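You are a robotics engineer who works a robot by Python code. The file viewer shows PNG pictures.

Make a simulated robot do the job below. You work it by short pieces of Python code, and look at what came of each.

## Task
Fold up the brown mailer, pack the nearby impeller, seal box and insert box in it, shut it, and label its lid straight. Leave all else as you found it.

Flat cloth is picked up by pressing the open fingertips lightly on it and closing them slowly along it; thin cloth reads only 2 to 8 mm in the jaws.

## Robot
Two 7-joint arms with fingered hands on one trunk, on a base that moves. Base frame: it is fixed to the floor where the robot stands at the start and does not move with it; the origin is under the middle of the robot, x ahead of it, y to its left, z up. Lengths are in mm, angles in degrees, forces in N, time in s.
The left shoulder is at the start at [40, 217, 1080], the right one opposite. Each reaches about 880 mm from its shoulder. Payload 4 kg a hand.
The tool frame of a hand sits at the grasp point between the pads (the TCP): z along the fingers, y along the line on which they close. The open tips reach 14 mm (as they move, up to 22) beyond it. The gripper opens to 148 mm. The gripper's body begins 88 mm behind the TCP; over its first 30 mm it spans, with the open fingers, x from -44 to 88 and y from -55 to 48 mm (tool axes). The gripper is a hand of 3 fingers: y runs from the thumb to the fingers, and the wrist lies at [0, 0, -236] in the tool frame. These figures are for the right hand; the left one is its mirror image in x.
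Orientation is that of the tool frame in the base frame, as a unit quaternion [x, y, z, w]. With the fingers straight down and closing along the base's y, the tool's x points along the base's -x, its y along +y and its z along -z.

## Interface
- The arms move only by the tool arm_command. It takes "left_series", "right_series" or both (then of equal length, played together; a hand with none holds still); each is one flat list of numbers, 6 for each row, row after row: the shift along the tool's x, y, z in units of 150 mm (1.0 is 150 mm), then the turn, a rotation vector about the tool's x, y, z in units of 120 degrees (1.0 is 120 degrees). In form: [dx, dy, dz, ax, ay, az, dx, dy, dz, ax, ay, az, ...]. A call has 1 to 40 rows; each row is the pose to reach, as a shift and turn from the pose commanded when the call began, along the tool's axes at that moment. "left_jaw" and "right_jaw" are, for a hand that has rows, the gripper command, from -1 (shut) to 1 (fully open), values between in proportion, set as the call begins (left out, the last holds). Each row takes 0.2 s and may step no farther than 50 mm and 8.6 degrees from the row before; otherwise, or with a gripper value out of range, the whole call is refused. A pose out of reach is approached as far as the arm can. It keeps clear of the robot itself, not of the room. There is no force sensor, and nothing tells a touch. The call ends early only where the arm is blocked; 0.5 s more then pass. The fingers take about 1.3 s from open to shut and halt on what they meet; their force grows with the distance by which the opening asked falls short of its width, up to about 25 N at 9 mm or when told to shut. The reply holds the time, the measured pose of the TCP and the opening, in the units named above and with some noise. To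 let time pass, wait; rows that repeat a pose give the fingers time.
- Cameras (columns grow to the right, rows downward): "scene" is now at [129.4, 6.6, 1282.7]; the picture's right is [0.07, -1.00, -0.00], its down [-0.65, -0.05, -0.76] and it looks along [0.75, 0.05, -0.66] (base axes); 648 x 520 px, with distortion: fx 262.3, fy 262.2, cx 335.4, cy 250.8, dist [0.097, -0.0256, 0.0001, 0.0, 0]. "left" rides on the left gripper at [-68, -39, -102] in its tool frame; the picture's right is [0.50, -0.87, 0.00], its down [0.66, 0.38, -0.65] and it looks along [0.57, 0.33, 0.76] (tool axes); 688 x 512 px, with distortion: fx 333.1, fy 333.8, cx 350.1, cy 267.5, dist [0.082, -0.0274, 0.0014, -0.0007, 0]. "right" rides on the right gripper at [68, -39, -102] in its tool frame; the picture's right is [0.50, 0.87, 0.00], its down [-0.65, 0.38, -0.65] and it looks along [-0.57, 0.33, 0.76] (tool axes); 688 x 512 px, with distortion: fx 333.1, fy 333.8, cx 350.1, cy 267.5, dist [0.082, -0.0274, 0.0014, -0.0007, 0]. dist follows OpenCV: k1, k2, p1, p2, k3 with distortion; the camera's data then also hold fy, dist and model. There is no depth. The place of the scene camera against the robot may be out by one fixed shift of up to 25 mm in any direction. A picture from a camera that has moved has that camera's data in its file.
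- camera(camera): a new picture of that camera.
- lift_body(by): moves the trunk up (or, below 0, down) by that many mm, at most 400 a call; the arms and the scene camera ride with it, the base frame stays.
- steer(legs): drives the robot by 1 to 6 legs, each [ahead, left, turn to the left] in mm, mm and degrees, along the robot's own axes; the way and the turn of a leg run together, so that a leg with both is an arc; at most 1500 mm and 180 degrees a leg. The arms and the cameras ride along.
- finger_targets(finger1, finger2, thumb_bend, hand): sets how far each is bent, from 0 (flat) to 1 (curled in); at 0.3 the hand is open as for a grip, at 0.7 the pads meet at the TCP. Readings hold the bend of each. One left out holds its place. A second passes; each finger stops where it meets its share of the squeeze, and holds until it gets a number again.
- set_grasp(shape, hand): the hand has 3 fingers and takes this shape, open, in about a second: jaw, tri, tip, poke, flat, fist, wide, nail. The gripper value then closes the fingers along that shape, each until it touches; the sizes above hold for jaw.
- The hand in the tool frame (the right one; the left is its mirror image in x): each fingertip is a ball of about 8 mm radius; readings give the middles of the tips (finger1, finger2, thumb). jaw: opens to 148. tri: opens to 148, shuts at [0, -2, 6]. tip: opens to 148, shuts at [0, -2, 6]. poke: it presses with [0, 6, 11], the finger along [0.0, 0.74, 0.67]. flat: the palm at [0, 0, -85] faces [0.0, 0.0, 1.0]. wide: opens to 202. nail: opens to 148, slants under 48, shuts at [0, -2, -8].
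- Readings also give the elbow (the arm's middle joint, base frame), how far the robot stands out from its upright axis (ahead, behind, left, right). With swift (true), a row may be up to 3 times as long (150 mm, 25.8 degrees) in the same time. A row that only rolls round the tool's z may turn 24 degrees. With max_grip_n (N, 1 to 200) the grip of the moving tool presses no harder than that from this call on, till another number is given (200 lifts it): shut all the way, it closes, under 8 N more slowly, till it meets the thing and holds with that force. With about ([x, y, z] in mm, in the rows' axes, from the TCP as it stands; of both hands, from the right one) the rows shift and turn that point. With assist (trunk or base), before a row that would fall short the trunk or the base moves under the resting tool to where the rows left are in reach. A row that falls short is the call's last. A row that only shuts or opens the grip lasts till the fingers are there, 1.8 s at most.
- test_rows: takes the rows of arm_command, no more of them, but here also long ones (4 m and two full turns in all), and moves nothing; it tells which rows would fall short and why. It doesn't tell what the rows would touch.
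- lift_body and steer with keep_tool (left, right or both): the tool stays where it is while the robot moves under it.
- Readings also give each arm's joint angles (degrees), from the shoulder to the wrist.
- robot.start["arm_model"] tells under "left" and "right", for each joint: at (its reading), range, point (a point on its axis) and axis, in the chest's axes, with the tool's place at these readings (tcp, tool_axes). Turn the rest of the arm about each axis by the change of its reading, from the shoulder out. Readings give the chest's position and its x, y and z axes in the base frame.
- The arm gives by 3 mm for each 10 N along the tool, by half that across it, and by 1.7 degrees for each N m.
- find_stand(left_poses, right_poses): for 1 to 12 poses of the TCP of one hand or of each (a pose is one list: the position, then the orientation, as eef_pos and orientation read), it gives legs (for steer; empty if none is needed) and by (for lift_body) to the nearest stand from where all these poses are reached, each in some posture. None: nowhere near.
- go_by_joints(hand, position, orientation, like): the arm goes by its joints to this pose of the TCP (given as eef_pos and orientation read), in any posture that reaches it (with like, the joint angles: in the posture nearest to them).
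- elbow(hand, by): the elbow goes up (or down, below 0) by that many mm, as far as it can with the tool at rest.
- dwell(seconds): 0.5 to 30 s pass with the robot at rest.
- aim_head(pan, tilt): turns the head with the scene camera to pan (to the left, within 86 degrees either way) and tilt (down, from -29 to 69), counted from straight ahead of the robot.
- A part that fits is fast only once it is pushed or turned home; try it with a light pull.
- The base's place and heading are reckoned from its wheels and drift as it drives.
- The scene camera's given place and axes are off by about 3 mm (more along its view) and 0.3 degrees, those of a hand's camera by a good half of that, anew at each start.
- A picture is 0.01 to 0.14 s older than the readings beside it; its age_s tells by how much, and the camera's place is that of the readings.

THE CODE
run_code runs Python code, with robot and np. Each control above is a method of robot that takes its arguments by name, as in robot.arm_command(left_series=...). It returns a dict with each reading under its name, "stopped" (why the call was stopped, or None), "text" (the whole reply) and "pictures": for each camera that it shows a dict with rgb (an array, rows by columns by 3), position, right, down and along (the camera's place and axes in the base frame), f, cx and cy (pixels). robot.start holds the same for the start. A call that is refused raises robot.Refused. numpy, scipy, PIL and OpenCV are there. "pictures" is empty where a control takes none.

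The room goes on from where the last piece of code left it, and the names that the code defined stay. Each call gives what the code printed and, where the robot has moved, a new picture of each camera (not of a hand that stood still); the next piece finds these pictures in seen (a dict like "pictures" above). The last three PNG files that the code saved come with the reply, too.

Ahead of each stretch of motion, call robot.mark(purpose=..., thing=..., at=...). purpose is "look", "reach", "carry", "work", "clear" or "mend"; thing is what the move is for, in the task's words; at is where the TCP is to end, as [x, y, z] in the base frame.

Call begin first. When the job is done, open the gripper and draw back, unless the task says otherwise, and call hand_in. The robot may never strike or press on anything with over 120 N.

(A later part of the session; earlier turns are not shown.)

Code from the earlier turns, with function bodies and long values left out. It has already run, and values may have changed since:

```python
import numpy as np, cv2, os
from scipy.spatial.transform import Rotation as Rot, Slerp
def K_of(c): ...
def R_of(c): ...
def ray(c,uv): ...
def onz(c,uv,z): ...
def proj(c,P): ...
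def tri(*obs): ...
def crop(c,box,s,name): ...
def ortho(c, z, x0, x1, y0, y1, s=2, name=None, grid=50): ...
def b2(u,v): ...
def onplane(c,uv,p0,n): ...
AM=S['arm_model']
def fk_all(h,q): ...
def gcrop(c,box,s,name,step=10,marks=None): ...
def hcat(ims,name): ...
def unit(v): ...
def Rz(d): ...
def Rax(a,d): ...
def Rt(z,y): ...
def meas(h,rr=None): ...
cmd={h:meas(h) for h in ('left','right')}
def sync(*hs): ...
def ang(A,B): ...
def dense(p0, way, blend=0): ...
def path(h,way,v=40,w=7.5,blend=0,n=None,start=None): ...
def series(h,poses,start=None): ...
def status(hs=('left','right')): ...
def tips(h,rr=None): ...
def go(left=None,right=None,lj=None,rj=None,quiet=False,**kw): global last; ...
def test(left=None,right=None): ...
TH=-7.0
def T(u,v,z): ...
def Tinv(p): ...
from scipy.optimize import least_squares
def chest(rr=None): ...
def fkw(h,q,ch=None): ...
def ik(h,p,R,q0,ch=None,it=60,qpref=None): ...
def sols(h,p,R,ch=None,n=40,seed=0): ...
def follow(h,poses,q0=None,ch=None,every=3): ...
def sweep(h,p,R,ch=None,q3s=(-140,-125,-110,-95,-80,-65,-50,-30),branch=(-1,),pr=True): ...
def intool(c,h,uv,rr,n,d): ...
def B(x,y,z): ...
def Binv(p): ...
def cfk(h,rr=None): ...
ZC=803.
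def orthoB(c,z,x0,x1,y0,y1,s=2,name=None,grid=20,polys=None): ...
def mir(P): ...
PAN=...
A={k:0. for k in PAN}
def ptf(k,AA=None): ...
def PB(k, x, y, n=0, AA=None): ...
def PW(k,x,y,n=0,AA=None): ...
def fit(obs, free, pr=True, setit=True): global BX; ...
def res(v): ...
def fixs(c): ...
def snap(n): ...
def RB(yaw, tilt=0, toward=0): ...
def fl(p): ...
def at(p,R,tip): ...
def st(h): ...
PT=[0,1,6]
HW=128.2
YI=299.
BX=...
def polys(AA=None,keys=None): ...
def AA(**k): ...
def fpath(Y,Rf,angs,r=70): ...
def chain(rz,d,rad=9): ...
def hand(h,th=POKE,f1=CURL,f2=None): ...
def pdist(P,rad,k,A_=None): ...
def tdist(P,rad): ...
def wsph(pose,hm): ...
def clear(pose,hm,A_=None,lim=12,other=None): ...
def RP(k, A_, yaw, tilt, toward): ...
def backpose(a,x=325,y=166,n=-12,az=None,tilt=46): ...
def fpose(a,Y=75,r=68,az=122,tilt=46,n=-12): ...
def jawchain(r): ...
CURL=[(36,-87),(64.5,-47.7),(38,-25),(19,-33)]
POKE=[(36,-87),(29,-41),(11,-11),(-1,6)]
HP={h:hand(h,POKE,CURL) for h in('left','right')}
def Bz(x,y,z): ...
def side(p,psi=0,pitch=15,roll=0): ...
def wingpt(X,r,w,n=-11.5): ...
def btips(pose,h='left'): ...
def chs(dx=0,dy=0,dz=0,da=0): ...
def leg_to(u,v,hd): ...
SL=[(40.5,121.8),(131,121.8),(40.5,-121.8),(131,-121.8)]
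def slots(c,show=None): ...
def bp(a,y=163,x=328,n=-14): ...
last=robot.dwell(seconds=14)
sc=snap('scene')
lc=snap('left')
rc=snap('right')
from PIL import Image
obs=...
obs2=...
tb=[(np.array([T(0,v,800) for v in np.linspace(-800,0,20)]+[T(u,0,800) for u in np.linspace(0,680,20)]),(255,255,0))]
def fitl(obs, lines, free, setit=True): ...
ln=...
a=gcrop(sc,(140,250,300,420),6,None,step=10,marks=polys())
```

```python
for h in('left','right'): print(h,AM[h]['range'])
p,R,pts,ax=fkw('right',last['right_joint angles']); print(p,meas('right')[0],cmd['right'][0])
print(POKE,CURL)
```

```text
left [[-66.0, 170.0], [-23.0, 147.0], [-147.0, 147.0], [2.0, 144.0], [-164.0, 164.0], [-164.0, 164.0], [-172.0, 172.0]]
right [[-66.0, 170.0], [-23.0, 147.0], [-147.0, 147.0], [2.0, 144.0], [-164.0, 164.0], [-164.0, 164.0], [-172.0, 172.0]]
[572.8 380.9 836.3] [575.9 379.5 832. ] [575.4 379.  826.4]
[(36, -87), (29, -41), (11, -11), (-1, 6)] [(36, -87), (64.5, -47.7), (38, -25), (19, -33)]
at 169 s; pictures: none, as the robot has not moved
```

```python
A.update(K=87.,lid=2.,DL=0.)
KEYS=list(PAN)
def _edges(k):
    P=np.array(PAN[k][3],float); return P,np.roll(P,-1,0)
EDG={k:_edges(k) for k in PAN}
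def frames(A_=None):
    A_=A_ or A; F={}
    for k in PAN:
        par,hp,ax,_=PAN[k]
        if par is None: F[k]=(np.eye(3),np.zeros(3)); continue
        Rp,tp=F[par]; Q=Rax([ax[0],ax[1],0],A_[k]); h_=np.array([hp[0],hp[1],0.]); F[k]=(Rp@Q,Rp@(h_-Q@h_)+tp)
    return F
def toB(P): return (np.asarray(P)-BX['o'])@Rz(BX['a'])-[0,0,ZC]
def pd2(q,k):
    a,b=EDG[k]; e=b-a; w=q[:,None,:2]-a[None]; t=np.clip((w*e).sum(2)/(e*e).sum(1),0,1); d=np.linalg.norm(w-t[...,None]*e,axis=2).min(1)
    y=q[:,1:2]; c=((a[:,1]>y)!=(b[:,1]>y))&(q[:,0:1]<e[:,0]*(y-a[:,1])/np.where(np.abs(e[:,1])<1e-9,1e-9,e[:,1])+a[:,0])
    return np.where(c.sum(1)%2==1,0,d)
TRK=dict(front=230,half=160,top=1075)
def alld(Pw,rad,F,keys=None,rob=None):
    Pb=toB(Pw); o={}
    for k in keys or KEYS:
        R,t=F[k]; q=(Pb-t)@R; o[k]=np.hypot(pd2(q,k),np.maximum(np.abs(q[:,2]+1.5)-1.5,0))-rad
    q=(Pw-np.r_[T(0,0,0)[:2],0])@Rz(TH); d=np.stack([np.maximum(-q[:,0]-3,0)+np.maximum(q[:,0]-680,0),np.maximum(q[:,1]-6,0),np.maximum(q[:,2]-800,0)+np.maximum(765-q[:,2],0)],1)
    dd=np.linalg.norm(d,axis=1); o['table']=np.where(dd>0,dd,-np.minimum(800-q[:,2],np.minimum(6-q[:,1],q[:,0]+3)))-rad
    rx,ry,rh=rob or last['robot x, y, heading']; q=(Pw-[rx,ry,0])@Rz(rh)
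    d=np.stack([q[:,0]-TRK['front'],np.abs(q[:,1])-TRK['half'],q[:,2]-TRK['top']],1); o['trunk']=np.linalg.norm(np.maximum(d,0),axis=1)+np.minimum(d.max(1),0)-rad
    return o
def HM(h,r1,r2,rt): return hand(h,jawchain(rt),jawchain(r1),jawchain(r2))
def flat_(hm): 
    n=sum([[k]*len(v) for k,v in hm.items()],[]); M=np.vstack(list(hm.values())); return np.array(n),M[:,:3],M[:,3]
def clr(pose,hm,A_=None,lim=10,other=None,rob=None):
    n,P,rad=flat_(hm); W=P@pose[1].T+pose[0]; D_=alld(W,rad,frames(A_),rob=rob); o=[]
    if other:
        n2,P2,r2=flat_(other[1]); W2=P2@other[0][1].T+other[0][0]; D_['other']=(np.linalg.norm(W[:,None]-W2[None],axis=2)-rad[:,None]-r2[None]).min(1)
    for part in hm:
        m=n==part
        for k,d in D_.items():
            if d[m].min()<(lim if k not in('other','trunk') else 25): o.append('%s%d-%s %.0f'%(part,d[m].argmin(),k,d[m].min()))
    return ', '.join(o)
def dig(h,name,r,z=6):
    sx=1 if h=='right' else -1
    return np.array({'f1':[sx*.866*r,.5*r,z],'f2':[-sx*.866*r,.5*r,z],'thumb':[0,-r,z]}[name])
print('now L:',clr(meas('left'),HP['left'] if 'left' in HP else HP))
rob=(30,500,0)
for tilt in (12,16,20):
  for X0 in (40,50,60):
    R=RB(30,tilt,0); mid=(dig('right','f2',82)+dig('right','thumb',82))/2; ps=at(Bz(X0,-45,8),R,mid)
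    print('tilt',tilt,'X0',X0,btips(ps,'right'))
    for F_ in (45,62): print('    F',F_,clr(ps,HM('right',82,82,82),AA(F=F_,K=88),rob=rob))
    for r in (15,25,35,45): print('    F 87 r',r,clr(ps,HM('right',r,82,82),AA(F=87,K=88),lim=8,rob=rob))
```

```text
now L: thumb5-DL -8, f15-KL 2, f19-DL -1
tilt 12 X0 40 [[-80.0, -45.0, 34.0], [40.0, 26.0, 8.0], [40.0, -116.0, 8.0]]
    F 45 thumb12-base -0, thumb12-OR 7, thumb12-table 3, f17-F 1, f212-base 0, f212-table 3
    F 62 thumb12-base -0, thumb12-OR 7, thumb12-table 3, f15-F 9, f212-base 0, f212-table 3
    F 87 r 15 thumb12-base -0, thumb12-OR 7, thumb12-table 3, f112-F 3, f212-base 0, f212-table 3
    F 87 r 25 thumb12-base -0, thumb12-OR 7, thumb12-table 3, f212-base 0, f212-table 3
    F 87 r 35 thumb12-base -0, thumb12-OR 7, thumb12-table 3, f212-base 0, f212-table 3
    F 87 r 45 thumb12-base -0, thumb12-OR 7, thumb12-table 3, f212-base 0, f212-table 3
tilt 12 X0 50 [[-70.0, -45.0, 34.0], [50.0, 26.0, 8.0], [50.0, -116.0, 8.0]]
    F 45 thumb12-base -0, thumb12-OR 7, thumb12-table 3, f18-F -8, f212-base 0, f212-table 3
    F 62 thumb12-base -0, thumb12-OR 7, thumb12-table 3, f15-F 1, f212-base 0, f212-table 3
    F 87 r 15 thumb12-base -0, thumb12-OR 7, thumb12-table 3, f112-F -7, f212-base 0, f212-table 3
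    F 87 r 25 thumb12-base -0, thumb12-OR 7, thumb12-table 3, f112-F 2, f212-base 0, f212-table 3
    F 87 r 35 thumb12-base -0, thumb12-OR 7, thumb12-table 3, f212-base 0, f212-table 3
    F 87 r 45 thumb12-base -0, thumb12-OR 7, thumb12-table 3, f212-base 0, f212-table 3
tilt 12 X0 60 [[-60.0, -45.0, 34.0], [60.0, 26.0, 8.0], [60.0, -116.0, 8.0]]
    F 45 thumb12-base -0, thumb12-OR 7, thumb12-table 3, f19-F -9, f212-base 0, f212-table 3
    F 62 thumb12-base -0, thumb12-OR 7, thumb12-table 3, f16-F -8, f212-base 0, f212-table 3
    F 87 r 15 thumb12-base -0, thumb12-OR 7, thumb12-table 3, f18-F -9, f212-base 0, f212-table 3
    F 87 r 25 thumb12-base -0, thumb12-OR 7, thumb12-table 3, f112-F -8, f212-base 0, f212-table 3
    F 87 r 35 thumb12-base -0, thumb12-OR 7, thumb12-table 3, f112-F 2, f212-base 0, f212-table 3
    F 87 r 45 thumb12-base -0, thumb12-OR 7, thumb12-table 3, f212-base 0, f212-table 3
tilt 16 X0 40 [[-78.0, -45.0, 42.0], [40.0, 26.0, 8.0], [40.0, -116.0, 8.0]]
    F 45 thumb12-base -0, thumb12-OR 7, thumb12-table 3, f19-F 1, f212-base 0, f212-table 3
    F 62 thumb12-base -0, thumb12-OR 7, thumb12-table 3, f16-F 9, f212-base 0, f212-table 3
    F 87 r 15 thumb12-base -0, thumb12-OR 7, thumb12-table 3, f112-F 2, f212-base 0, f212-table 3
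    F 87 r 25 thumb12-base -0, thumb12-OR 7, thumb12-table 3, f212-base 0, f212-table 3
    F 87 r 35 thumb12-base -0, thumb12-OR 7, thumb12-table 3, f212-base 0, f212-table 3
    F 87 r 45 thumb12-base -0, thumb12-OR 7, thumb12-table 3, f212-base 0, f212-table 3
tilt 16 X0 50 [[-68.0, -45.0, 42.0], [50.0, 26.0, 8.0], [50.0, -116.0, 8.0]]
    F 45 thumb12-base -0, thumb12-OR 7, thumb12-table 3, f19-F -7, f212-base 0, f212-table 3
    F 62 thumb12-base -0, thumb12-OR 7, thumb12-table 3, f16-F 1, f212-base 0, f212-table 3
    F 87 r 15 thumb12-base -0, thumb12-OR 7, thumb12-table 3, f112-F -8, f212-base 0, f212-table 3
    F 87 r 25 thumb12-base -0, thumb12-OR 7, thumb12-table 3, f112-F 1, f212-base 0, f212-table 3
    F 87 r 35 thumb12-base -0, thumb12-OR 7, thumb12-table 3, f212-base 0, f212-table 3
    F 87 r 45 thumb12-base -0, thumb12-OR 7, thumb12-table 3, f212-base 0, f212-table 3
tilt 16 X0 60 [[-58.0, -45.0, 42.0], [60.0, 26.0, 8.0], [60.0, -116.0, 8.0]]
    F 45 thumb12-base -0, thumb12-OR 7, thumb12-table 3, f110-F -9, f212-base 0, f212-table 3
    F 62 thumb12-base -0, thumb12-OR 7, thumb12-table 3, f17-F -8, f212-base 0, f212-table 3
    F 87 r 15 thumb12-base -0, thumb12-OR 7, thumb12-table 3, f17-F -9, f212-base 0, f212-table 3
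    F 87 r 25 thumb12-base -0, thumb12-OR 7, thumb12-table 3, f111-F -8, f212-base 0, f212-table 3
    F 87 r 35 thumb12-base -0, thumb12-OR 7, thumb12-table 3, f112-F 1, f212-base 0, f212-table 3
    F 87 r 45 thumb12-base -0, thumb12-OR 7, thumb12-table 3, f13-F 8, f212-base 0, f212-table 3
tilt 20 X0 40 [[-76.0, -45.0, 50.0], [40.0, 26.0, 8.0], [40.0, -116.0, 8.0]]
    F 45 thumb12-base -0, thumb12-OR 7, thumb12-table 3, f110-F 1, f212-base 0, f212-table 3
    F 62 thumb12-base -0, thumb12-OR 7, thumb12-table 3, f16-F 9, f212-base 0, f212-table 3
    F 87 r 15 thumb12-base -0, thumb12-OR 7, thumb12-table 3, f112-F 0, f212-base 0, f212-table 3
    F 87 r 25 thumb12-base -0, thumb12-OR 7, thumb12-table 3, f212-base 0, f212-table 3
    F 87 r 35 thumb12-base -0, thumb12-OR 7, thumb12-table 3, f212-base 0, f212-table 3
    F 87 r 45 thumb12-base -0, thumb12-OR 7, thumb12-table 3, f212-base 0, f212-table 3
tilt 20 X0 50 [[-66.0, -45.0, 50.0], [50.0, 26.0, 8.0], [50.0, -116.0, 8.0]]
    F 45 thumb12-base -0, thumb12-OR 7, thumb12-table 3, f111-F -7, f212-base 0, f212-table 3
    F 62 thumb12-base -0, thumb12-OR 7, thumb12-table 3, f17-F 1, f212-base 0, f212-table 3
    F 87 r 15 thumb12-base -0, thumb12-OR 7, thumb12-table 3, f111-F -9, f212-base 0, f212-table 3
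    F 87 r 25 thumb12-base -0, thumb12-OR 7, thumb12-table 3, f112-F -1, f212-base 0, f212-table 3
    F 87 r 35 thumb12-base -0, thumb12-OR 7, thumb12-table 3, f212-base 0, f212-table 3
    F 87 r 45 thumb12-base -0, thumb12-OR 7, thumb12-table 3, f212-base 0, f212-table 3
tilt 20 X0 60 [[-56.0, -45.0, 50.0], [60.0, 26.0, 8.0], [60.0, -116.0, 8.0]]
    F 45 thumb12-base -0, thumb12-OR 7, thumb12-table 3, f112-F -7, f212-base 0, f212-table 3
    F 62 thumb12-base -0, thumb12-OR 7, thumb12-table 3, f18-F -7, f212-base 0, f212-table 3
    F 87 r 15 thumb12-base -0, thumb12-OR 7, thumb12-table 3, f15-F -9, f212-base 0, f212-table 3
    F 87 r 25 thumb12-base -0, thumb12-OR 7, thumb12-table 3, f110-F -9, f212-base 0, f212-table 3
    F 87 r 35 thumb12-base -0, thumb12-OR 7, thumb12-table 3, f112-F -1, f212-base 0, f212-table 3
    F 87 r 45 thumb12-base -0, thumb12-OR 7, thumb12-table 3, f15-F 5, f212-base 0, f212-table 3
at 169 s; pictures: none, as the robot has not moved
```

```python
def RS(az,el,rho): return RB(az+90+rho,90-el,az)
def rs_of(R):
    Rb=Rz(-BX['a'])@R; w=-Rb[:,2]; az=np.degrees(np.arctan2(w[1],w[0])); el=np.degrees(np.arcsin(w[2]))
    Q=RS(az,el,0).T@R; return np.array([az,el,-np.degrees(np.arctan2(Q[1,0],Q[0,0]))])
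HPL=HP['left'] if 'left' in HP else HP
def optk(keys,hm,tip,x0,skip=('thumb',(10,11,12)),marg=9,other=None,rob=None,wp=0.03,ws=0.08,pr=True,pref=None):
    # keys: (world point, fold dict); x0: list of (az,el,rho)
    n,P,rad=flat_(hm); idx=np.concatenate([np.arange(len(v)) for v in hm.values()]); m=~((n==skip[0])&np.isin(idx,skip[1]))
    Fs=[frames(a) for _,a in keys]; x0=np.array(x0,float); pref=x0 if pref is None else np.array(pref,float)
    if other: n2,P2,r2=flat_(other[1]); W2=P2@other[0][1].T+other[0][0]
    cache={}
    def one(i,x):
        key=(i,)+tuple(x)
        if key not in cache:
            p,R=at(keys[i][0],RS(*x),tip); W=P[m]@R.T+p; D_=alld(W,rad[m],Fs[i],rob=rob); d=np.min([v-(12 if k=='trunk' else 0) for k,v in D_.items()],axis=0)
            if other: d=np.minimum(d,(np.linalg.norm(W[:,None]-W2[None],axis=2)-rad[m][:,None]-r2[None]).min(1)-20)
            cache[key]=np.maximum(marg-d,0)
        return cache[key]
    def res(v):
        X=v.reshape(-1,3); return np.concatenate([one(i,x) for i,x in enumerate(X)]+[wp*(X-pref).ravel(),ws*np.diff(X,axis=0).ravel()])
    s=least_squares(res,x0.ravel(),x_scale=10,diff_step=1e-3,max_nfev=40); X=s.x.reshape(-1,3); out=[at(k[0],RS(*x),tip) for k,x in zip(keys,X)]
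    if pr:
        for k,x,o in zip(keys,X,out): print(np.round(toB(k[0])),np.round(x),clr(o,hm,k[1],lim=6,other=other,rob=rob))
    return X,out
print('now',rs_of(meas('left')[1]), rs_of(RS(70,20,-30)))
HOLD=at(Bz(42,-45,8),RB(30,14,0),(dig('right','f2',82)+dig('right','thumb',82))/2); OTH=(HOLD,HM('right',82,82,82))
rob=tuple(B(-420,120,0)[:2])+(-3,); print(rob)
K0=32
def earpt(k,E,W,r=25,d=60,n=-11.5,**o):
    wall=k[0]; sy=1 if k[1]=='L' else -1; x=171.5+r if wall=='K' else -r
    a=AA(**{**o,k:E,wall:W}); return PW(k,x,sy*(124.7+d),n,a),a
print('KL'); kk=[earpt('KL',E,K0+(8 if 5<E<70 else 0),d=64) for E in (0,25,50,75,103)]
XK,PK=optk(kk,HPL,PT,[(75,20,-20)]*5,other=OTH,rob=rob)
print('FL'); kf=[earpt('FL',E,62+(6 if 5<E<70 else 0),d=64,K=K0,KL=38) for E in (0,25,50,75,103)]
XF,PF=optk(kf,HPL,PT,[(110,30,20)]*5,other=OTH,rob=rob)
```

```text
now [ 121.4   -7.8 -121.4] [ 70.  20. -30.]
(np.float64(34.77403737527584), np.float64(499.0055326340413), -3)
KL
[199. 189.   3.] [ 90.  30. -35.] thumb11-KL 0
[180. 188.  29.] [90. 19. -4.] thumb12-KL 1
[164. 175.  48.] [85. 19. -8.] thumb12-KL 0
[162. 152.  63.] [ 83.  19. -11.] thumb12-KL 0
[158. 122.  68.] [ 82.  19. -12.] thumb12-KL 0
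FL
[-22. 189.  17.] [108.  14.  23.] thumb12-FL 1, cam1-trunk 21
[  6. 188.  29.] [108.  18.  22.] thumb12-FL 1
[ 29. 175.  39.] [108.  20.  22.] thumb12-FL 1
[ 40. 152.  50.] [107.  21.  22.] thumb12-FL 0
[ 46. 122.  53.] [106.  21.  22.] thumb12-FL 0
at 169 s; pictures: none, as the robot has not moved
```

```python
def tri_pose(h,r,pt,p1,pitch,rr=None):
    # left hand from the side: thumb tip at pt (box), f1 toward p1, pitched about their line
    pt=np.array(pt,float); e=np.array(p1,float)-pt; e/=np.linalg.norm(e)
    up=np.array([0,0,1.])-e*e[2]; up/=np.linalg.norm(up); inn=np.cross(e,up); inn*=-np.sign(inn[1]*pt[1])
    t=np.radians(pitch); u2=up*np.cos(t)+inn*np.sin(t); z=inn*np.cos(t)-up*np.sin(t)
    a,b,c=dig(h,'thumb',r),dig(h,'f1',r),dig(h,'f2',r); et=(b-a)/np.linalg.norm(b-a); ut=c-(a+b)/2; ut/=np.linalg.norm(ut)
    M=np.stack([e,u2,z],1)@np.stack([et,ut,[0,0,1.]],1).T; assert np.linalg.det(M)>0
    return at(Bz(*pt),Rz(BX['a'])@M,a)
def bt(pose,h,r): return {n:np.round(toB(pose[0]+pose[1]@dig(h,n,r))).tolist() for n in('f1','f2','thumb')}
base=dict(F=87,FL=88,KL=88,OL=90,lid=0)
SP=[(55,tri_pose('left',55,(225,160,20),(135,185,35),-20),AA(**{**base,'K':32,'OL':50,'KL':60,'FL':60,'F':62})),
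    (55,tri_pose('left',55,(225,115,20),(135,139,35),-9),AA(**{**base,'K':32})),
    (55,tri_pose('left',55,(186,115,42),(94,139,42),-9),AA(**{**base,'K':86})),
    (55,tri_pose('left',55,(186,115,42),(94,139,42),20),AA(**{**base,'K':86,'RL':20,'IL':20})),
    (55,tri_pose('left',55,(186,115,42),(94,139,42),40),AA(**{**base,'K':86,'RL':45,'IL':45})),
    (55,tri_pose('left',55,(175,140,46),(80,140,36),46),AA(**{**base,'K':82,'RL':45,'IL':45})),
    (38,tri_pose('left',38,(150,140,44),(85,140,34),66),AA(**{**base,'K':85,'RL':68,'IL':68})),
    (18,tri_pose('left',18,(128,139.5,37),(97,139.5,31),82),AA(**{**base,'K':88,'RL':90,'IL':90}))]
OTH2=(HOLD,HM('right',18,82,82))
for r,ps,a in SP: print(np.round(rs_of(ps[1])),bt(ps,'left',r),clr(ps,HM('left',r,r,r),a,lim=8,other=OTH2,rob=rob))
def wpt(w,r,X=86,n=-11.5): a=AA(OL=w,K=K0,KL=np.interp(w,[20,90],[38,88]),FL=np.interp(w,[20,90],[38,88])); return PW('OL',X,HW+r,n,a),a
kw_=[wpt(0,158),wpt(20,140),wpt(45,100),wpt(70,75),wpt(95,70)]
XW,PWg=optk(kw_,HPL,PT,[(100,10,0)]*5,other=OTH,rob=rob)
def chrob(x,y,hd,z): 
    p=B(x,y,0); return np.array([p[0],p[1],z])+Rz(BX['a']+hd)@[2.6,0,0],Rz(BX['a']+hd)
def track(h,poses,q0,ch):
    q=np.array(q0,float); lo,hi=np.array(AM[h]['range']).T; o=[]
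    for a,b in zip([poses[0]]+poses[:-1],poses):
        for p,R in path(h,[b],start=a,v=60,w=15): q,e,an,pts=ik(h,p,R,q,ch)
        o.append((np.round(q).astype(int).tolist(),round(e),round(np.minimum(q-lo,hi-q).min()),np.round(toB(pts[3])).astype(int).tolist()))
    return o
seq=[meas('left')]+PK+PF+PWg+[s[1] for s in SP]
for stand in [(-420,120,-5,1186),(-420,60,0,1186),(-420,120,-5,1120)]:
    ch=chrob(*stand); print(stand)
    for i,o in enumerate(track('left',seq,last['left_joint angles'],ch)):
        if i in(0,1,5,6,10,11,15,16,18,20,21,22,23): print('  ',i,o)
    print('  R',track('right',[meas('right'),HOLD],last['right_joint angles'],ch))
```

```text
[ 78. -20. -50.] {'f1': [134.0, 185.0, 35.0], 'f2': [199.0, 196.0, 104.0], 'thumb': [225.0, 160.0, 20.0]} 
[ 77.  -9. -51.] {'f1': [134.0, 139.0, 35.0], 'f2': [195.0, 136.0, 108.0], 'thumb': [225.0, 115.0, 20.0]} thumb12-K 0, thumb12-KL 7, thumb8-table 7, f112-OL 0, f212-KL 5
[ 75.  -9. -60.] {'f1': [94.0, 139.0, 42.0], 'f2': [143.0, 140.0, 123.0], 'thumb': [186.0, 115.0, 42.0]} thumb12-K 1, thumb12-KL 7, f112-KL 1, f112-OL -0, f212-IL 0
[ 75.  20. -60.] {'f1': [94.0, 139.0, 42.0], 'f2': [133.0, 100.0, 120.0], 'thumb': [186.0, 115.0, 42.0]} thumb12-K 1, thumb11-KL 7, f112-KL 1, f112-OL -0, f212-IL -7
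[ 75.  40. -60.] {'f1': [94.0, 139.0, 42.0], 'f2': [127.0, 76.0, 105.0], 'thumb': [186.0, 115.0, 42.0]} thumb12-K 1, thumb11-KL 7, thumb0-DL 7, f112-KL 1, f112-OL -0, f212-IL 6, palm5-DL -16
[ 96.  46. -69.] {'f1': [80.0, 140.0, 36.0], 'f2': [122.0, 81.0, 98.0], 'thumb': [175.0, 140.0, 46.0]} thumb12-K 8, thumb12-KL 4, thumb12-OL 1, f112-FL 2, f112-OL 1, f212-IL -1
[109.  65. -81.] {'f1': [85.0, 140.0, 34.0], 'f2': [114.0, 88.0, 62.0], 'thumb': [150.0, 140.0, 44.0]} thumb12-KL 3, thumb12-OL 1, f112-FL 4, f112-KL 6, f112-OL 1, f212-IL -3
[ 144.   76. -114.] {'f1': [97.0, 139.0, 31.0], 'f2': [112.0, 113.0, 38.0], 'thumb': [128.0, 139.0, 37.0]} thumb12-KL 2, thumb12-OL 0, f112-KL 1, f112-OL 0, f212-KL 6, f212-OL 7, f212-IL -3
[ 86. 286. -12.] [ 92. -21.  -0.] thumb12-IL 0
[ 86. 264.  37.] [ 92. -25.  -1.] thumb12-IL 0
[ 86. 207.  63.] [ 93. -16.  -0.] thumb12-RL 5, thumb12-IL 0
[ 86. 165.  67.] [ 94. -11.   0.] thumb12-OL 0, thumb12-RL 4
[ 86. 134.  71.] [94. -8.  1.] thumb12-OL 0
(-420, 120, -5, 1186)
   0 ([49, 43, -77, 89, -129, -28, 81], 0, 35, [-123, 539, 200])
   1 ([83, 35, -135, 81, -123, -30, 170], 47, 2, [-42, 497, 324])
   5 ([89, 32, -135, 97, -96, -28, 170], 64, 2, [-29, 480, 358])
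   6 ([46, 60, -98, 118, -94, -15, 170], 14, 2, [-190, 620, 235])
   10 ([52, 50, -87, 110, -82, 8, 156], 0, 16, [-136, 575, 228])
   11 ([46, 34, -109, 36, -7, 122, -6], 32, 34, [-125, 493, 157])
   15 ([62, 37, -113, 73, 16, 71, 10], 0, 34, [-80, 507, 231])
   16 ([51, 19, -70, 21, -45, 118, -28], 53, 19, [-72, 399, 172])
   18 ([60, 16, -108, 21, -21, 119, -45], 15, 19, [-50, 378, 199])
   20 ([90, 24, -127, 67, -25, 57, 2], 0, 20, [-11, 429, 365])
   21 ([98, 29, -135, 91, -20, 20, 25], 0, 12, [-21, 461, 411])
   22 ([107, 17, -143, 97, -76, 19, 91], 0, 4, [-11, 391, 465])
   23 ([108, 9, -143, 97, -96, 36, 109], 0, 4, [-9, 338, 475])
  R [([88, 21, -116, 104, -152, 82, 83], 0, 12, [-61, -231, 362]), ([82, 28, -102, 95, -116, 97, 92], 0, 45, [-83, -271, 330])]
(-420, 60, 0, 1186)
   0 ([55, 43, -84, 83, -134, -37, 96], 0, 30, [-145, 503, 221])
   1 ([77, 39, -125, 85, -128, -20, 161], 66, 11, [-93, 487, 303])
   5 ([85, 36, -125, 101, -97, -14, 161], 81, 11, [-77, 475, 342])
   6 ([68, 60, -125, 122, -82, -22, 161], 35, 11, [-200, 582, 293])
   10 ([45, 51, -74, 105, -66, 24, 128], 0, 39, [-196, 541, 210])
   11 ([38, 31, -68, 29, -40, 117, 12], 35, 27, [-169, 442, 136])
   15 ([49, 11, -10, 6, -130, 150, -4], 34, 4, [-90, 342, 173])
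   16 ([48, 10, 5, 21, -129, 138, -18], 72, 19, [-95, 346, 168])
   18 ([50, 5, 17, 21, -163, 150, -49], 29, 1, [-85, 318, 173])
   20 ([48, 7, -13, 60, -163, 135, -11], 0, 1, [-91, 317, 166])
   21 ([37, 10, -12, 87, -163, 124, 13], 0, 1, [-141, 337, 115])
   22 ([45, 19, -38, 95, -163, 117, 36], 0, 1, [-117, 381, 153])
   23 ([57, 23, -62, 97, -163, 114, 53], 0, 1, [-82, 393, 210])
  R [([88, 17, -116, 104, -153, 87, 87], 0, 11, [-27, -240, 359]), ([79, 27, -98, 97, -119, 100, 99], 0, 45, [-50, -294, 315])]
(-420, 120, -5, 1120)
   0 ([54, 46, -75, 98, -123, -18, 75], 0, 41, [-118, 556, 163])
   1 ([94, 35, -142, 88, -117, -31, 170], 47, 2, [-37, 500, 316])
   5 ([100, 31, -142, 103, -89, -31, 170], 65, 2, [-29, 477, 354])
   6 ([44, 65, -87, 126, -95, -4, 170], 8, 2, [-208, 639, 189])
   10 ([85, 49, -121, 118, -71, -11, 170], 0, 2, [-86, 569, 280])
   11 ([71, 53, -134, 111, -82, -62, 170], 109, 2, [-120, 589, 222])
   15 ([71, 53, -134, 119, -82, -62, 170], 108, 2, [-120, 589, 222])
   16 ([71, 53, -134, 103, -82, -62, 170], 141, 2, [-120, 589, 222])
   18 ([86, 27, -146, 74, -97, -87, 170], 40, 1, [-21, 455, 271])
   20 ([105, 25, -146, 91, -139, -35, 170], 33, 1, [-20, 441, 384])
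   21 ([111, 26, -146, 102, -141, -13, 170], 14, 1, [-30, 450, 415])
   22 ([115, 17, -146, 113, -147, 16, 170], 32, 1, [-27, 396, 449])
   23 ([117, 9, -142, 100, -85, 39, 100], 0, 5, [-27, 346, 461])
  R [([96, 22, -114, 108, -146, 86, 80], 0, 18, [-64, -239, 344]), ([89, 29, -102, 99, -111, 102, 91], 0, 45, [-82, -278, 309])]
at 169 s; pictures: none, as the robot has not moved
```

```python
FP=np.array([0,5.5,6.])     # middle of the two shut fingers
def fp_pose(p,az,el,rho): return at(Bz(*p),RS(az,el,rho),FP)
def th_pose(p,az,el,rho,r=82): return at(Bz(*p),RS(az,el,rho),dig('left','thumb',r))
def show(ps,rt,a,h='left',other=None,rob=None,lim=8,rf=11):
    f=lambda t:np.round(toB(ps[0]+ps[1]@t)).astype(int).tolist()
    print(np.round(rs_of(ps[1])),'f1',f(dig(h,'f1',rf)),'f2',f(dig(h,'f2',rf)),'th',f(dig(h,'thumb',rt)),'|',clr(ps,HM(h,rf,rf,rt),a,lim=lim,other=other,rob=rob))
rob=tuple(B(-345,40,0)[:2])+(BX['a']-5,)
SP=[(82,th_pose((226,180,18),80,-12,-55),AA(**{**base,'K':32,'OL':50,'KL':60,'FL':60,'F':62})),
    (82,th_pose((226,118,20),80,-11,-55),AA(**{**base,'K':32})),
    (82,th_pose((186.5,120,48),82,-10,-45),AA(**{**base,'K':86})),
    (82,th_pose((187,120,50),90,5,-45),AA(**{**base,'K':86,'RL':20,'IL':20})),
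    (82,th_pose((188,120,48),96,26,-48),AA(**{**base,'K':86,'RL':45,'IL':45})),
    (82,fp_pose((115,88,100),100,45,-35),AA(**{**base,'K':82,'RL':45,'IL':45})),
    (45,fp_pose((105,92,98),100,62,-10),AA(**{**base,'K':82,'RL':45,'IL':45})),
    (45,fp_pose((100,89,55),110,80,-20),AA(**{**base,'K':85,'RL':74,'IL':74})),
    (22,fp_pose((100,110,35),120,82,-30),AA(**{**base,'K':88,'RL':90,'IL':90}))]
for r,ps,a in SP: show(ps,r,a,other=OTH2,rob=rob)
def ik2(h,p,R,q0,ch,wq=0.002,qp=None):
    lo,hi=np.array(AM[h]['range']).T; q0=np.array(q0,float); qp=q0 if qp is None else np.array(qp,float)
    def res(q):
        pp,RR_,pts,_=fkw(h,q,ch); m=np.maximum(25-np.minimum(q-lo,hi-q),0)
        return np.r_[(pp-p)/3,np.degrees(Rot.from_matrix(R@RR_.T).as_rotvec()),wq*(q-qp),0.01*m]
    s=least_squares(res,np.clip(q0,lo+.1,hi-.1),bounds=(lo,hi),x_scale=30,max_nfev=60); q=s.x; pp,RR_,pts,_=fkw(h,q,ch)
    return q,np.linalg.norm(pp-p),np.minimum(q-lo,hi-q).min(),pts
seq=[PK[0],PK[-1],PF[0],PF[-1],PWg[0],PWg[2],PWg[-1]]+[s[1] for s in SP]
for stand in [(-345,40,-5,1186),(-345,40,-5,1100),(-345,100,-15,1100),(-345,0,0,1100)]:
    ch=chrob(*stand); print(stand); q=[50,40,-80,70,-20,90,0]
    for i,(p,R) in enumerate(seq):
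        q,e,m,pts=ik2('left',p,R,q,ch); print('  ',i,np.round(q).astype(int).tolist(),round(e),round(m),np.round(toB(pts[3])))
    q,e,m,pts=ik2('right',*HOLD,[82,28,-102,95,-116,97,92],ch); print('  R',np.round(q),round(e),round(m),np.round(toB(pts[3])))
```

```text
[ 80. -12. -55.] f1 [152, 202, 59] f2 [163, 203, 75] th [226, 180, 18] | f112-RL 8, f112-IL 7, f212-IL -1
[ 80. -11. -55.] f1 [151, 139, 62] f2 [163, 140, 77] th [226, 118, 20] | thumb11-K 1, thumb11-KL 4, f112-KL 1, f112-OL 0, f212-KL 2, f212-OL 1, f212-RL 3
[ 82. -10. -45.] f1 [120, 139, 102] f2 [134, 139, 116] th [186, 120, 48] | thumb11-K 0, thumb11-KL 3, thumb11-OL 6, f112-RL 6, f112-IL -0, f212-IL 0
[ 90.   5. -45.] f1 [118, 115, 105] f2 [132, 114, 118] th [187, 120, 50] | thumb11-K -1, thumb11-KL 2, thumb10-OL 5, f19-RL 4, f112-IL -8, f212-IL -2
[ 96.  26. -48.] f1 [119, 90, 94] f2 [133, 85, 107] th [188, 120, 48] | thumb11-K -0, thumb10-KL 2, thumb9-OL 4, f16-RL 3, f112-IL -5, f212-IL 8
[100.  45. -35.] f1 [107, 90, 96] f2 [123, 86, 104] th [156, 147, 49] | thumb12-OL 7, f112-IL -3, f212-IL 5
[100.  62. -10.] f1 [96, 92, 97] f2 [114, 92, 99] th [106, 137, 75] | thumb12-KL -2, thumb12-OL -2, thumb12-RL 4, f112-IL -2, f212-IL -0
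[110.  80. -20.] f1 [90, 89, 54] f2 [110, 89, 56] th [100, 139, 47] | thumb12-KL 0, thumb12-OL -0, f112-IL 0, f212-IL 1
[120.  82. -30.] f1 [90, 110, 34] f2 [110, 110, 36] th [100, 137, 32] | thumb12-KL -1, thumb12-OL -2, f112-IL -0, f212-IL -0
(-345, 40, -5, 1186)
   0 [64, 48, -96, 67, -41, 63, 21] 0 51 [-28. 482. 264.]
   1 [67, 47, -98, 77, -33, 64, 41] 0 49 [-20. 478. 277.]
   2 [30, 73, -90, 116, 21, 30, 24] 0 28 [-193.  588.  269.]
   3 [56, 65, -101, 121, 30, 7, 40] 0 23 [-117.  559.  278.]
   4 [33, 32, -68, 14, -73, 164, -29] 6 0 [-90. 406. 117.]
   5 [26, 50, -62, 70, -29, 94, 21] 0 68 [-139.  504.  163.]
   6 [28, 51, -63, 87, -23, 66, 35] 0 57 [-135.  508.  170.]
   7 [49, 31, -75, 25, -58, 137, -49] 0 23 [-22. 392. 174.]
   8 [46, 32, -70, 42, -47, 113, -32] 0 40 [-33. 402. 168.]
   9 [43, 44, -69, 69, -35, 90, -9] 0 67 [-68. 469. 186.]
   10 [45, 53, -71, 90, -33, 57, 12] 0 54 [-85. 510. 221.]
   11 [68, 55, -95, 107, -51, 28, 50] 0 37 [-50. 517. 296.]
   12 [78, 53, -98, 117, -103, 40, 119] 0 27 [-28. 506. 332.]
   13 [80, 47, -92, 119, -118, 68, 149] 0 23 [  0. 473. 335.]
   14 [78, 35, -92, 115, -133, 91, 149] 0 23 [ 37. 408. 317.]
   15 [75, 36, -92, 115, -136, 93, 147] 0 25 [ 29. 417. 305.]
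  R [  78.   21. -100.  109. -121.   98.  112.] 0 35 [   5. -313.  307.]
(-345, 40, -5, 1100)
   0 [72, 54, -95, 79, -46, 62, 34] 0 52 [-38. 510. 224.]
   1 [75, 52, -96, 87, -37, 63, 54] 0 51 [-26. 501. 234.]
   2 [44, 83, -97, 130, 24, 22, 32] 0 14 [-207.  606.  241.]
   3 [77, 70, -113, 132, 36, 1, 47] 0 12 [-116.  573.  253.]
   4 [44, 52, -97, 55, -20, 124, -6] 0 40 [-97. 509. 119.]
   5 [55, 62, -100, 88, -2, 85, 12] 0 47 [-103.  547.  181.]
   6 [61, 61, -101, 101, 7, 59, 20] 0 43 [-88. 541. 193.]
   7 [60, 46, -93, 57, -26, 110, -33] 0 54 [-32. 475. 161.]
   8 [61, 44, -93, 65, -20, 95, -26] 0 54 [-22. 463. 160.]
   9 [65, 53, -95, 83, -12, 80, -12] 0 52 [-46. 506. 193.]
   10 [74, 59, -100, 101, -9, 49, 6] 0 43 [-59. 532. 236.]
   11 [100, 55, -123, 113, -18, 22, 35] 0 24 [-34. 515. 322.]
   12 [111, 50, -125, 121, -79, 27, 118] 0 22 [-23. 494. 373.]
   13 [115, 42, -123, 121, -90, 47, 153] 0 19 [ -3. 454. 408.]
   14 [103, 33, -108, 117, -110, 78, 156] 0 16 [ 41. 401. 361.]
   15 [92, 36, -98, 118, -122, 91, 151] 0 21 [ 38. 418. 306.]
  R [  87.   22.  -95.  113. -114.  104.  112.] 0 31 [  11. -319.  279.]
(-345, 100, -15, 1100)
   0 [69, 64, -94, 92, -44, 47, 44] 0 52 [ -3. 560. 231.]
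   1 [72, 61, -94, 98, -34, 48, 61] 0 46 [ 13. 545. 235.]
   2 [46, 83, -109, 139, 72, 27, -24] 0 5 [-116.  635.  241.]
   3 [82, 71, -124, 140, 136, 21, -63] 0 4 [-30. 589. 262.]
   4 [53, 59, -123, 72, -1, 118, -23] 0 24 [-24. 550. 158.]
   5 [66, 67, -122, 99, 15, 82, -7] 0 25 [-26. 576. 216.]
   6 [72, 64, -122, 111, 31, 57, -4] 0 25 [ -7. 562. 226.]
   7 [67, 57, -112, 74, -5, 96, -41] 0 35 [ 18. 528. 202.]
   8 [69, 52, -112, 79, 2, 84, -38] 0 35 [ 35. 505. 200.]
   9 [75, 60, -115, 95, 9, 72, -27] 0 32 [ 17. 540. 234.]
   10 [86, 64, -119, 111, 18, 39, -15] 0 28 [  4. 560. 272.]
   11 [106, 59, -132, 122, 6, 7, 22] 0 15 [ 24. 537. 337.]
   12 [111, 55, -124, 128, 88, -29, -16] 0 16 [ 35. 517. 365.]
   13 [116, 45, -123, 127, 103, -48, 16] 0 17 [ 54. 469. 406.]
   14 [113, 32, -123, 121, 110, -64, 27] 0 23 [ 85. 386. 413.]
   15 [110, 34, -122, 122, 107, -68, 29] 0 22 [ 88. 397. 394.]
  R [  89.   19.  -98.  108. -112.  105.   99.] 0 36 [ -47. -300.  291.]
(-345, 0, 0, 1100)
   0 [74, 48, -96, 70, -47, 71, 27] 0 51 [-53. 470. 223.]
   1 [77, 48, -97, 79, -38, 72, 48] 0 50 [-46. 466. 235.]
   2 [56, 82, -104, 124, 5, 30, 50] 0 20 [-244.  575.  246.]
   3 [87, 68, -122, 126, 6, 12, 72] 0 18 [-147.  546.  273.]
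   4 [44, 45, -91, 39, -37, 141, -8] 0 23 [-111.  453.   98.]
   5 [54, 58, -94, 79, -11, 93, 17] 0 53 [-132.  512.  168.]
   6 [59, 58, -96, 95, -3, 66, 28] 0 49 [-122.  512.  184.]
   7 [61, 38, -91, 42, -38, 126, -37] 0 38 [-41. 421. 150.]
   8 [61, 38, -90, 54, -29, 107, -27] 0 52 [-40. 420. 151.]
   9 [64, 49, -92, 75, -19, 90, -10] 0 55 [-69. 471. 184.]
   10 [73, 56, -96, 94, -17, 59, 8] 0 50 [-88. 502. 227.]
   11 [96, 54, -117, 107, -26, 32, 35] 0 30 [-69. 495. 309.]
   12 [110, 48, -125, 116, -65, 31, 99] 0 22 [-57. 474. 373.]
   13 [115, 41, -123, 117, -83, 47, 141] 0 24 [-38. 439. 408.]
   14 [112, 29, -122, 115, -98, 63, 152] 0 20 [  4. 373. 410.]
   15 [106, 33, -117, 116, -108, 72, 150] 0 22 [  5. 394. 373.]
  R [  86.   22.  -94.  114. -114.  104.  119.] 0 30 [  42. -323.  272.]
at 169 s; pictures: none, as the robot has not moved
```

```python
def lidpt(K,x,y,n=-11.5): a=AA(K=K,lid=0); return PW('lid',x,y,n,a),a
kr=[lidpt(87,340,174),lidpt(75,348,180),lidpt(55,348,181),lidpt(35,348,181),lidpt(22,345,182)]
XR,PR=optk(kr,HPL,PT,[(115,5,-115),(112,18,-95),(105,24,-70),(98,26,-45),(95,26,-35)],other=(meas('right'),HM('right',59,59,12)),marg=7)
END=at(Bz(290,235,22),RS(92,28,-35),PT)
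sync('left'); 
pl=path('left',PR+[END],v=22,w=6,blend=8)
print(len(pl))
q=follow('left',pl,every=3)
for i,ps in enumerate(path('left',PR[:1],v=8,w=3)): print(i,clr(ps,HPL,AA(K=87,lid=0),lim=4))
test(left=pl)
```

```text
[192. 174. 168.] [ 97.  -3. -89.] thumb12-DL 0
[228. 180. 168.] [ 96.   1. -81.] thumb12-DL 0
[282. 181. 138.] [ 95.   2. -72.] thumb12-DL 0
[323. 181.  92.] [ 92.   2. -63.] thumb12-DL 0
[337. 182.  54.] [ 91.   0. -57.] thumb12-DL 0
22
0 [636.6 551.4 950.3] q [  13.   52.  -42.  117. -123.  -10.   57.] e 0 0 elb [367. 986. 957.] wr [519. 754. 924.]
3 [640.4 565.1 960.1] q [  40.   64.  -74.  112. -129.  -26.   96.] e 0 0 elb [ 427. 1010. 1047.] wr [560. 786. 945.]
6 [645.2 578.9 969.8] q [  58.   65.  -92.  104. -140.  -42.  136.] e 0 0 elb [ 456. 1006. 1089.] wr [606. 811. 957.]
9 [705.2 588.  957.1] q [  69.   59. -101.   88. -145.  -50.  163.] e 0 0 elb [ 490.  978. 1103.] wr [674. 822. 963.]
12 [756.  590.2 916.7] q [  84.   41. -141.   65. -106.  -81.  171.] e 0 0 elb [ 556.  887. 1131.] wr [734. 825. 925.]
13 [770.4 590.7 900.3] q [  82.   40. -141.   63. -104.  -80.  171.] e 11 3 elb [ 557.  880. 1120.] wr [731. 820. 910.]
14 [780.5 591.4 881. ] q [  79.   39. -141.   61. -101.  -81.  171.] e 21 5 elb [ 557.  873. 1107.] wr [726. 817. 892.]
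15 [787.8 592.5 860.4] q [  77.   39. -141.   61.  -99.  -81.  171.] e 33 8 elb [ 555.  874. 1098.] wr [717. 820. 877.]
16 [781.5 600.6 852. ] q [  75.   39. -141.   60.  -99.  -81.  171.] e 32 9 elb [ 551.  875. 1088.] wr [708. 825. 862.]
17 [773.4 609.2 847. ] q [  73.   39. -141.   60.  -98.  -81.  171.] e 33 12 elb [ 548.  876. 1079.] wr [700. 829. 849.]
18 [765.2 617.7 842. ] q [  82.   45. -141.   74. -112.  -59.  171.] e 28 8 elb [ 545.  908. 1125.] wr [690. 828. 900.]
19 [757.  626.3 837. ] q [  84.   47. -141.   79. -115.  -52.  171.] e 29 9 elb [ 540.  920. 1134.] wr [679. 830. 909.]
20 [748.9 634.8 832.1] q [  85.   49. -141.   83. -119.  -44.  171.] e 31 10 elb [ 535.  930. 1142.] wr [667. 830. 918.]
21 [740.7 643.4 827.1] q [  87.   51. -141.   87. -121.  -36.  171.] e 34 11 elb [ 530.  939. 1149.] wr [655. 828. 926.]
0 thumb5-DL -8, f15-KL 3, f18-DL 0
1 thumb11-DL -6, f19-DL 1
2 thumb11-DL -5, f110-DL 1
3 thumb11-DL -5, f111-DL 1
4 thumb11-DL -4, f111-DL 1
5 thumb11-DL -3, f110-DL 2
6 thumb12-DL -3, f110-DL 2
7 thumb12-DL -2, f110-DL 3
8 thumb12-DL -2
9 thumb12-DL -2
10 thumb12-DL -1
11 thumb12-DL -1
12 thumb12-DL -0
13 thumb12-DL 0
14 thumb12-DL 1
left hand would fall short: row 14, 15, 16, 17, 18, 19, 20, 21, 22 (row 14: joint 7 at its end (1 is at the shoulder); short by 15.0 mm and 2.0 degrees; another posture of the arm reaches the last pose; with assist the robot looks for a place from which the rows are in reach)
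left fingertips at the last pose, as now bent (base frame): [[719.0, 673.0, 841.0], [747.0, 666.0, 859.0], [741.0, 639.0, 825.0]]
at 169 s; pictures: scene
```

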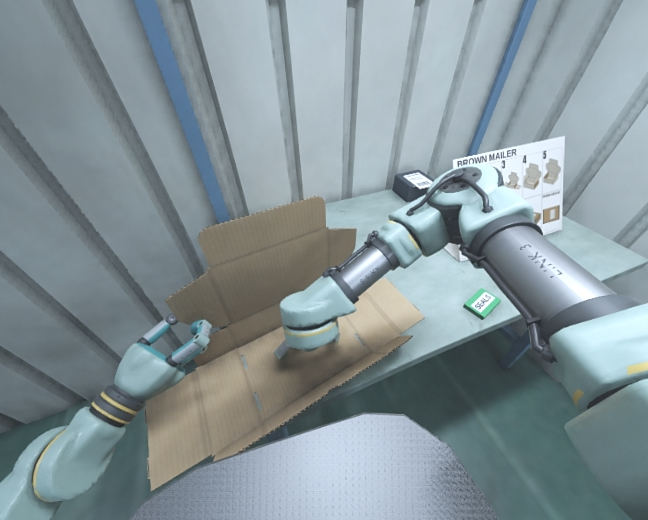

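```python
kr=[lidpt(86,335,168),lidpt(78,348,181),lidpt(58,348,182),lidpt(38,348,182),lidpt(22,345,183)]
XR=[(117,10,-105),(104,20,-90),(96,20,-70),(92,20,-55),(90,20,-45)]
PR=[at(k[0],RS(*x),PT) for k,x in zip(kr,XR)]
for k,p in zip(kr,PR): print(clr(p,HPL,k[1],lim=6))
END=at(Bz(290,235,22),RS(90,25,-38),PT)
pl=path('left',PR+[END],v=22,w=6,blend=6)
print(len(pl))
q=follow('left',pl,every=2)
for i,ps in enumerate(path('left',PR[:1],v=6,w=3)): print(i,clr(ps,HPL,AA(K=87,lid=0),lim=4))
t=test(left=pl)
```

```text
thumb11-DL 0
thumb12-DL 0
thumb12-DL 0
thumb12-DL 0
thumb12-DL 0
19
0 [637.7 553.2 951.8] q [   6.   47.  -30.  121. -125.    4.   49.] e 0 0 elb [340. 972. 930.] wr [511. 751. 938.]
2 [642.6 566.1 961.4] q [   7.   49.  -24.  125. -124.   21.   53.] e 0 0 elb [349. 983. 944.] wr [523. 768. 983.]
4 [652.4 576.9 969. ] q [  15.   55.  -27.  123. -113.   30.   54.] e 0 0 elb [ 380. 1000.  983.] wr [ 553.  784. 1022.]
6 [668.1 585.4 974.2] q [ 26.  58. -32. 115. -94.  41.  43.] e 0 0 elb [ 412. 1001. 1013.] wr [ 600.  798. 1051.]
8 [699.9 588.6 961.5] q [ 33.  54. -34. 102. -85.  53.  35.] e 0 0 elb [ 438.  978. 1009.] wr [ 655.  805. 1043.]
10 [734.6 590.3 940.8] q [ 39.  49. -37.  87. -80.  64.  30.] e 0 0 elb [ 464.  948. 1003.] wr [ 707.  810. 1022.]
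12 [765.1 591.3 909.5] q [ 44.  43. -40.  70. -78.  72.  26.] e 0 0 elb [ 488.  914. 1001.] wr [748. 812. 990.]
14 [784.5 592.7 870.5] q [ 48.  38. -44.  54. -78.  80.  21.] e 0 0 elb [508. 879. 999.] wr [775. 814. 951.]
16 [768.6 614.8 845. ] q [ 45.  40. -44.  55. -77.  80.  24.] e 0 0 elb [495. 895. 994.] wr [761. 833. 934.]
18 [741.  643.5 826.8] q [ 39.  45. -44.  63. -77.  78.  30.] e 0 0 elb [471. 927. 990.] wr [734. 857. 926.]
0 thumb5-DL -8, f19-DL 0
1 thumb5-DL -6, f19-DL 1
2 thumb6-DL -4, f110-DL 2
3 thumb6-DL -3, f110-DL 2
4 thumb11-DL -1, f110-DL 3
5 thumb11-DL -0, f111-DL 4
6 thumb11-DL 1
7 thumb11-DL 2
8 thumb11-DL 3
every row is in reach
left fingertips at the last pose, as now bent (base frame): [[720.0, 674.0, 838.0], [747.0, 667.0, 858.0], [741.0, 639.0, 825.0]]
at 169 s; pictures: scene
```

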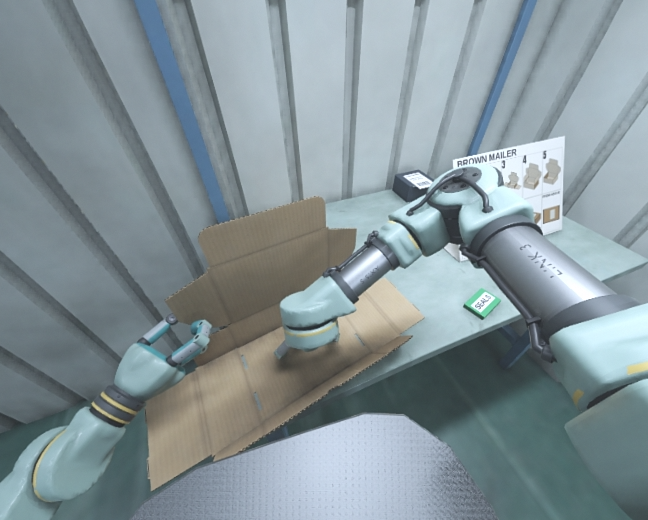

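```python
robot.mark(purpose='clear',thing='back wall of the brown mailer',at=[float(x) for x in END[0]])
go(left=pl)
```

```text
left pos [740.7 645.5 829. ] err [-0.3  2.   2.2] rot err 0.8 w 0.0 q [ 38.   46.9 -42.8  65.7 -75.9  75.7  31.1] elb [466.  934.6 992.4]
    tips [[721.3, 675.3, 841.0], [746.5, 667.5, 859.3], [740.9, 639.1, 826.7]] bend [0.78, 0.78, 0.89]
clock 172.8 stopped None chest [140.2, 534.3, 1187.1]
at 173 s; pictures: scene, left
```

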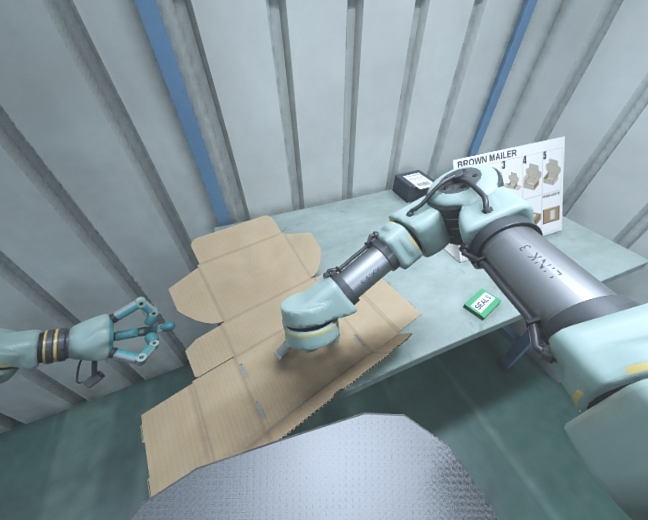

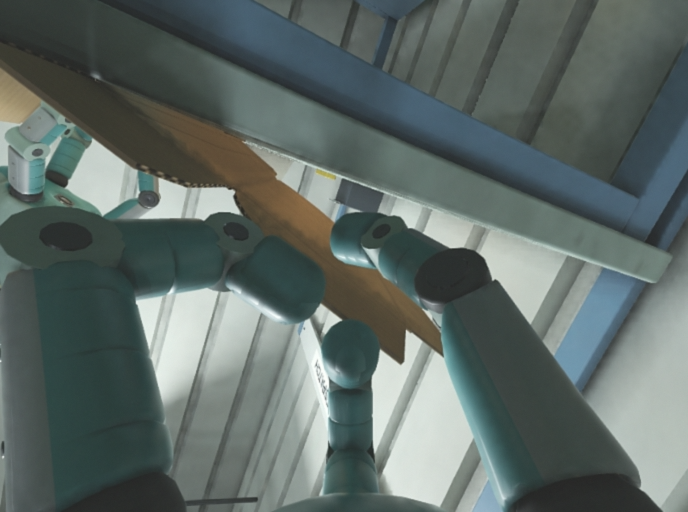

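```python
HOV=(HOLD[0]+[0,0,100],HOLD[1])
pr_=path('right',[(cmd['right'][0]+[0,0,45],cmd['right'][1]),HOV],v=30,w=7.5,blend=20)
follow('right',pr_,every=4); t=test(right=pr_)
tgt=B(-345,40,0); u,v,_=Tinv(tgt); leg=leg_to(u,v,BX['a']-5); print(leg)
if 'every row' in t['text']:
    robot.mark(purpose='mend',thing='hold on the brown mailer',at=[float(x) for x in HOV[0]])
    go(right=pr_,rj=1)
    last=robot.steer(legs=[leg],keep_tool='both'); print(last['stopped'],last['robot x, y, heading'])
    last=robot.lift_body(by=-50,keep_tool='both'); print(last['stopped'])
    status(); sync()
```

```text
0 [575.3 379.  854.1] q [  91.   17. -118.  120. -158.   90.   88.] e 0 0 elb [ 448.  152. 1182.] wr [ 467.  403. 1062.]
4 [528.  366.  894.9] q [  94.   20. -107.  119. -135.   98.   90.] e 0 0 elb [ 439.  135. 1203.] wr [ 490.  398. 1125.]
8 [476.6 351.8 920.4] q [  92.   26.  -99.  116. -117.  105.   95.] e 0 0 elb [ 419.  105. 1195.] wr [ 516.  363. 1152.]
9 [463.7 348.3 926.7] q [  91.   28.  -98.  115. -113.  106.   97.] e 0 0 elb [ 412.   95. 1190.] wr [ 521.  350. 1155.]
every row is in reach
right fingertips at the last pose, as now bent (base frame): [[405.0, 345.0, 940.0], [489.0, 401.0, 920.0], [468.0, 337.0, 924.0]]
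[-6.879667953556401, -116.65474457192688, 11.016269119534769]
right pos [464.5 347.  933.3] err [ 0.8 -1.3  6.6] rot err 0.7 w 148.2 q [  91.6   27.7  -96.9  116.3 -112.7  106.9   96.9] elb [ 412.5   91.4 1198.8]
    tips [[383.5, 344.0, 946.8], [500.0, 419.9, 917.9], [506.1, 278.0, 917.7]] bend [0.3, 0.3, 0.3]
clock 175.2 stopped None chest [139.7, 534.1, 1189.8]
None [113.0, 452.0, -6.6]
None
left pos [741.6 645.1 828.7] err [0.6 1.6 1.9] rot err 0.4 w 0.0 q [ 55.5  40.1 -51.8  44.1 -81.3  96.5  16.7] elb [456.9 850.1 991.8]
    tips [[722.4, 674.9, 841.0], [747.7, 667.0, 859.0], [741.7, 638.7, 826.4]] bend [0.78, 0.78, 0.89]
right pos [465.8 347.5 933.1] err [ 2.1 -0.8  6.4] rot err 0.6 w 148.2 q [  94.2   23.7  -91.   115.  -108.6  110.6  106.4] elb [ 462.    75.4 1165.6]
    tips [[384.8, 344.5, 947.0], [501.2, 420.4, 917.5], [507.4, 278.4, 917.4]] bend [0.3, 0.3, 0.3]
clock 179.3 stopped None chest [121.0, 453.0, 1140.9]
at 179 s; pictures: scene, right
```

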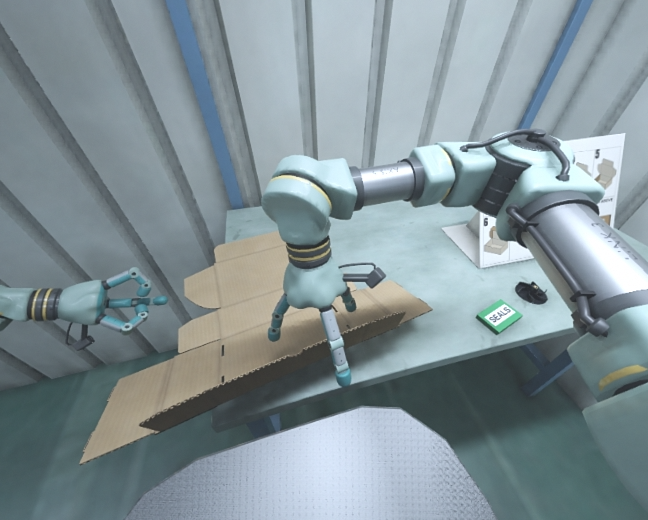

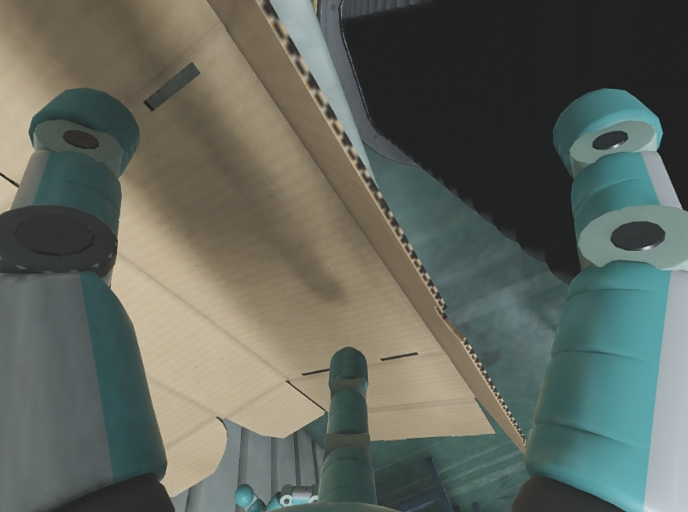

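```python
sc=snap('scene'); rc=snap('right'); lc=snap('left')
A.update(K=30.,lid=0.)
gcrop(sc,(70,210,440,480),3.4,'/tmp/a.png',step=10,marks=polys());
gcrop(rc,(0,0,688,512),1.8,'/tmp/b.png',step=20,marks=polys());
gcrop(lc,(0,0,688,512),1.8,'/tmp/c.png',step=20,marks=polys(keys=['K','KL','lid','DL','OL','IL']));
ob=slots(rc)+slots(sc)
for h in('left','right'): print(h,fkw(h,last[h+'_joint angles'])[0]-meas(h)[0])
```

```text
slot (40.5, -121.8) seen 51.6 -120.7 len 37.2
left [-3.   1.8  3.7]
right [-4.6  1.2  1.6]
at 179 s; pictures: a.png, b.png, c.png
```

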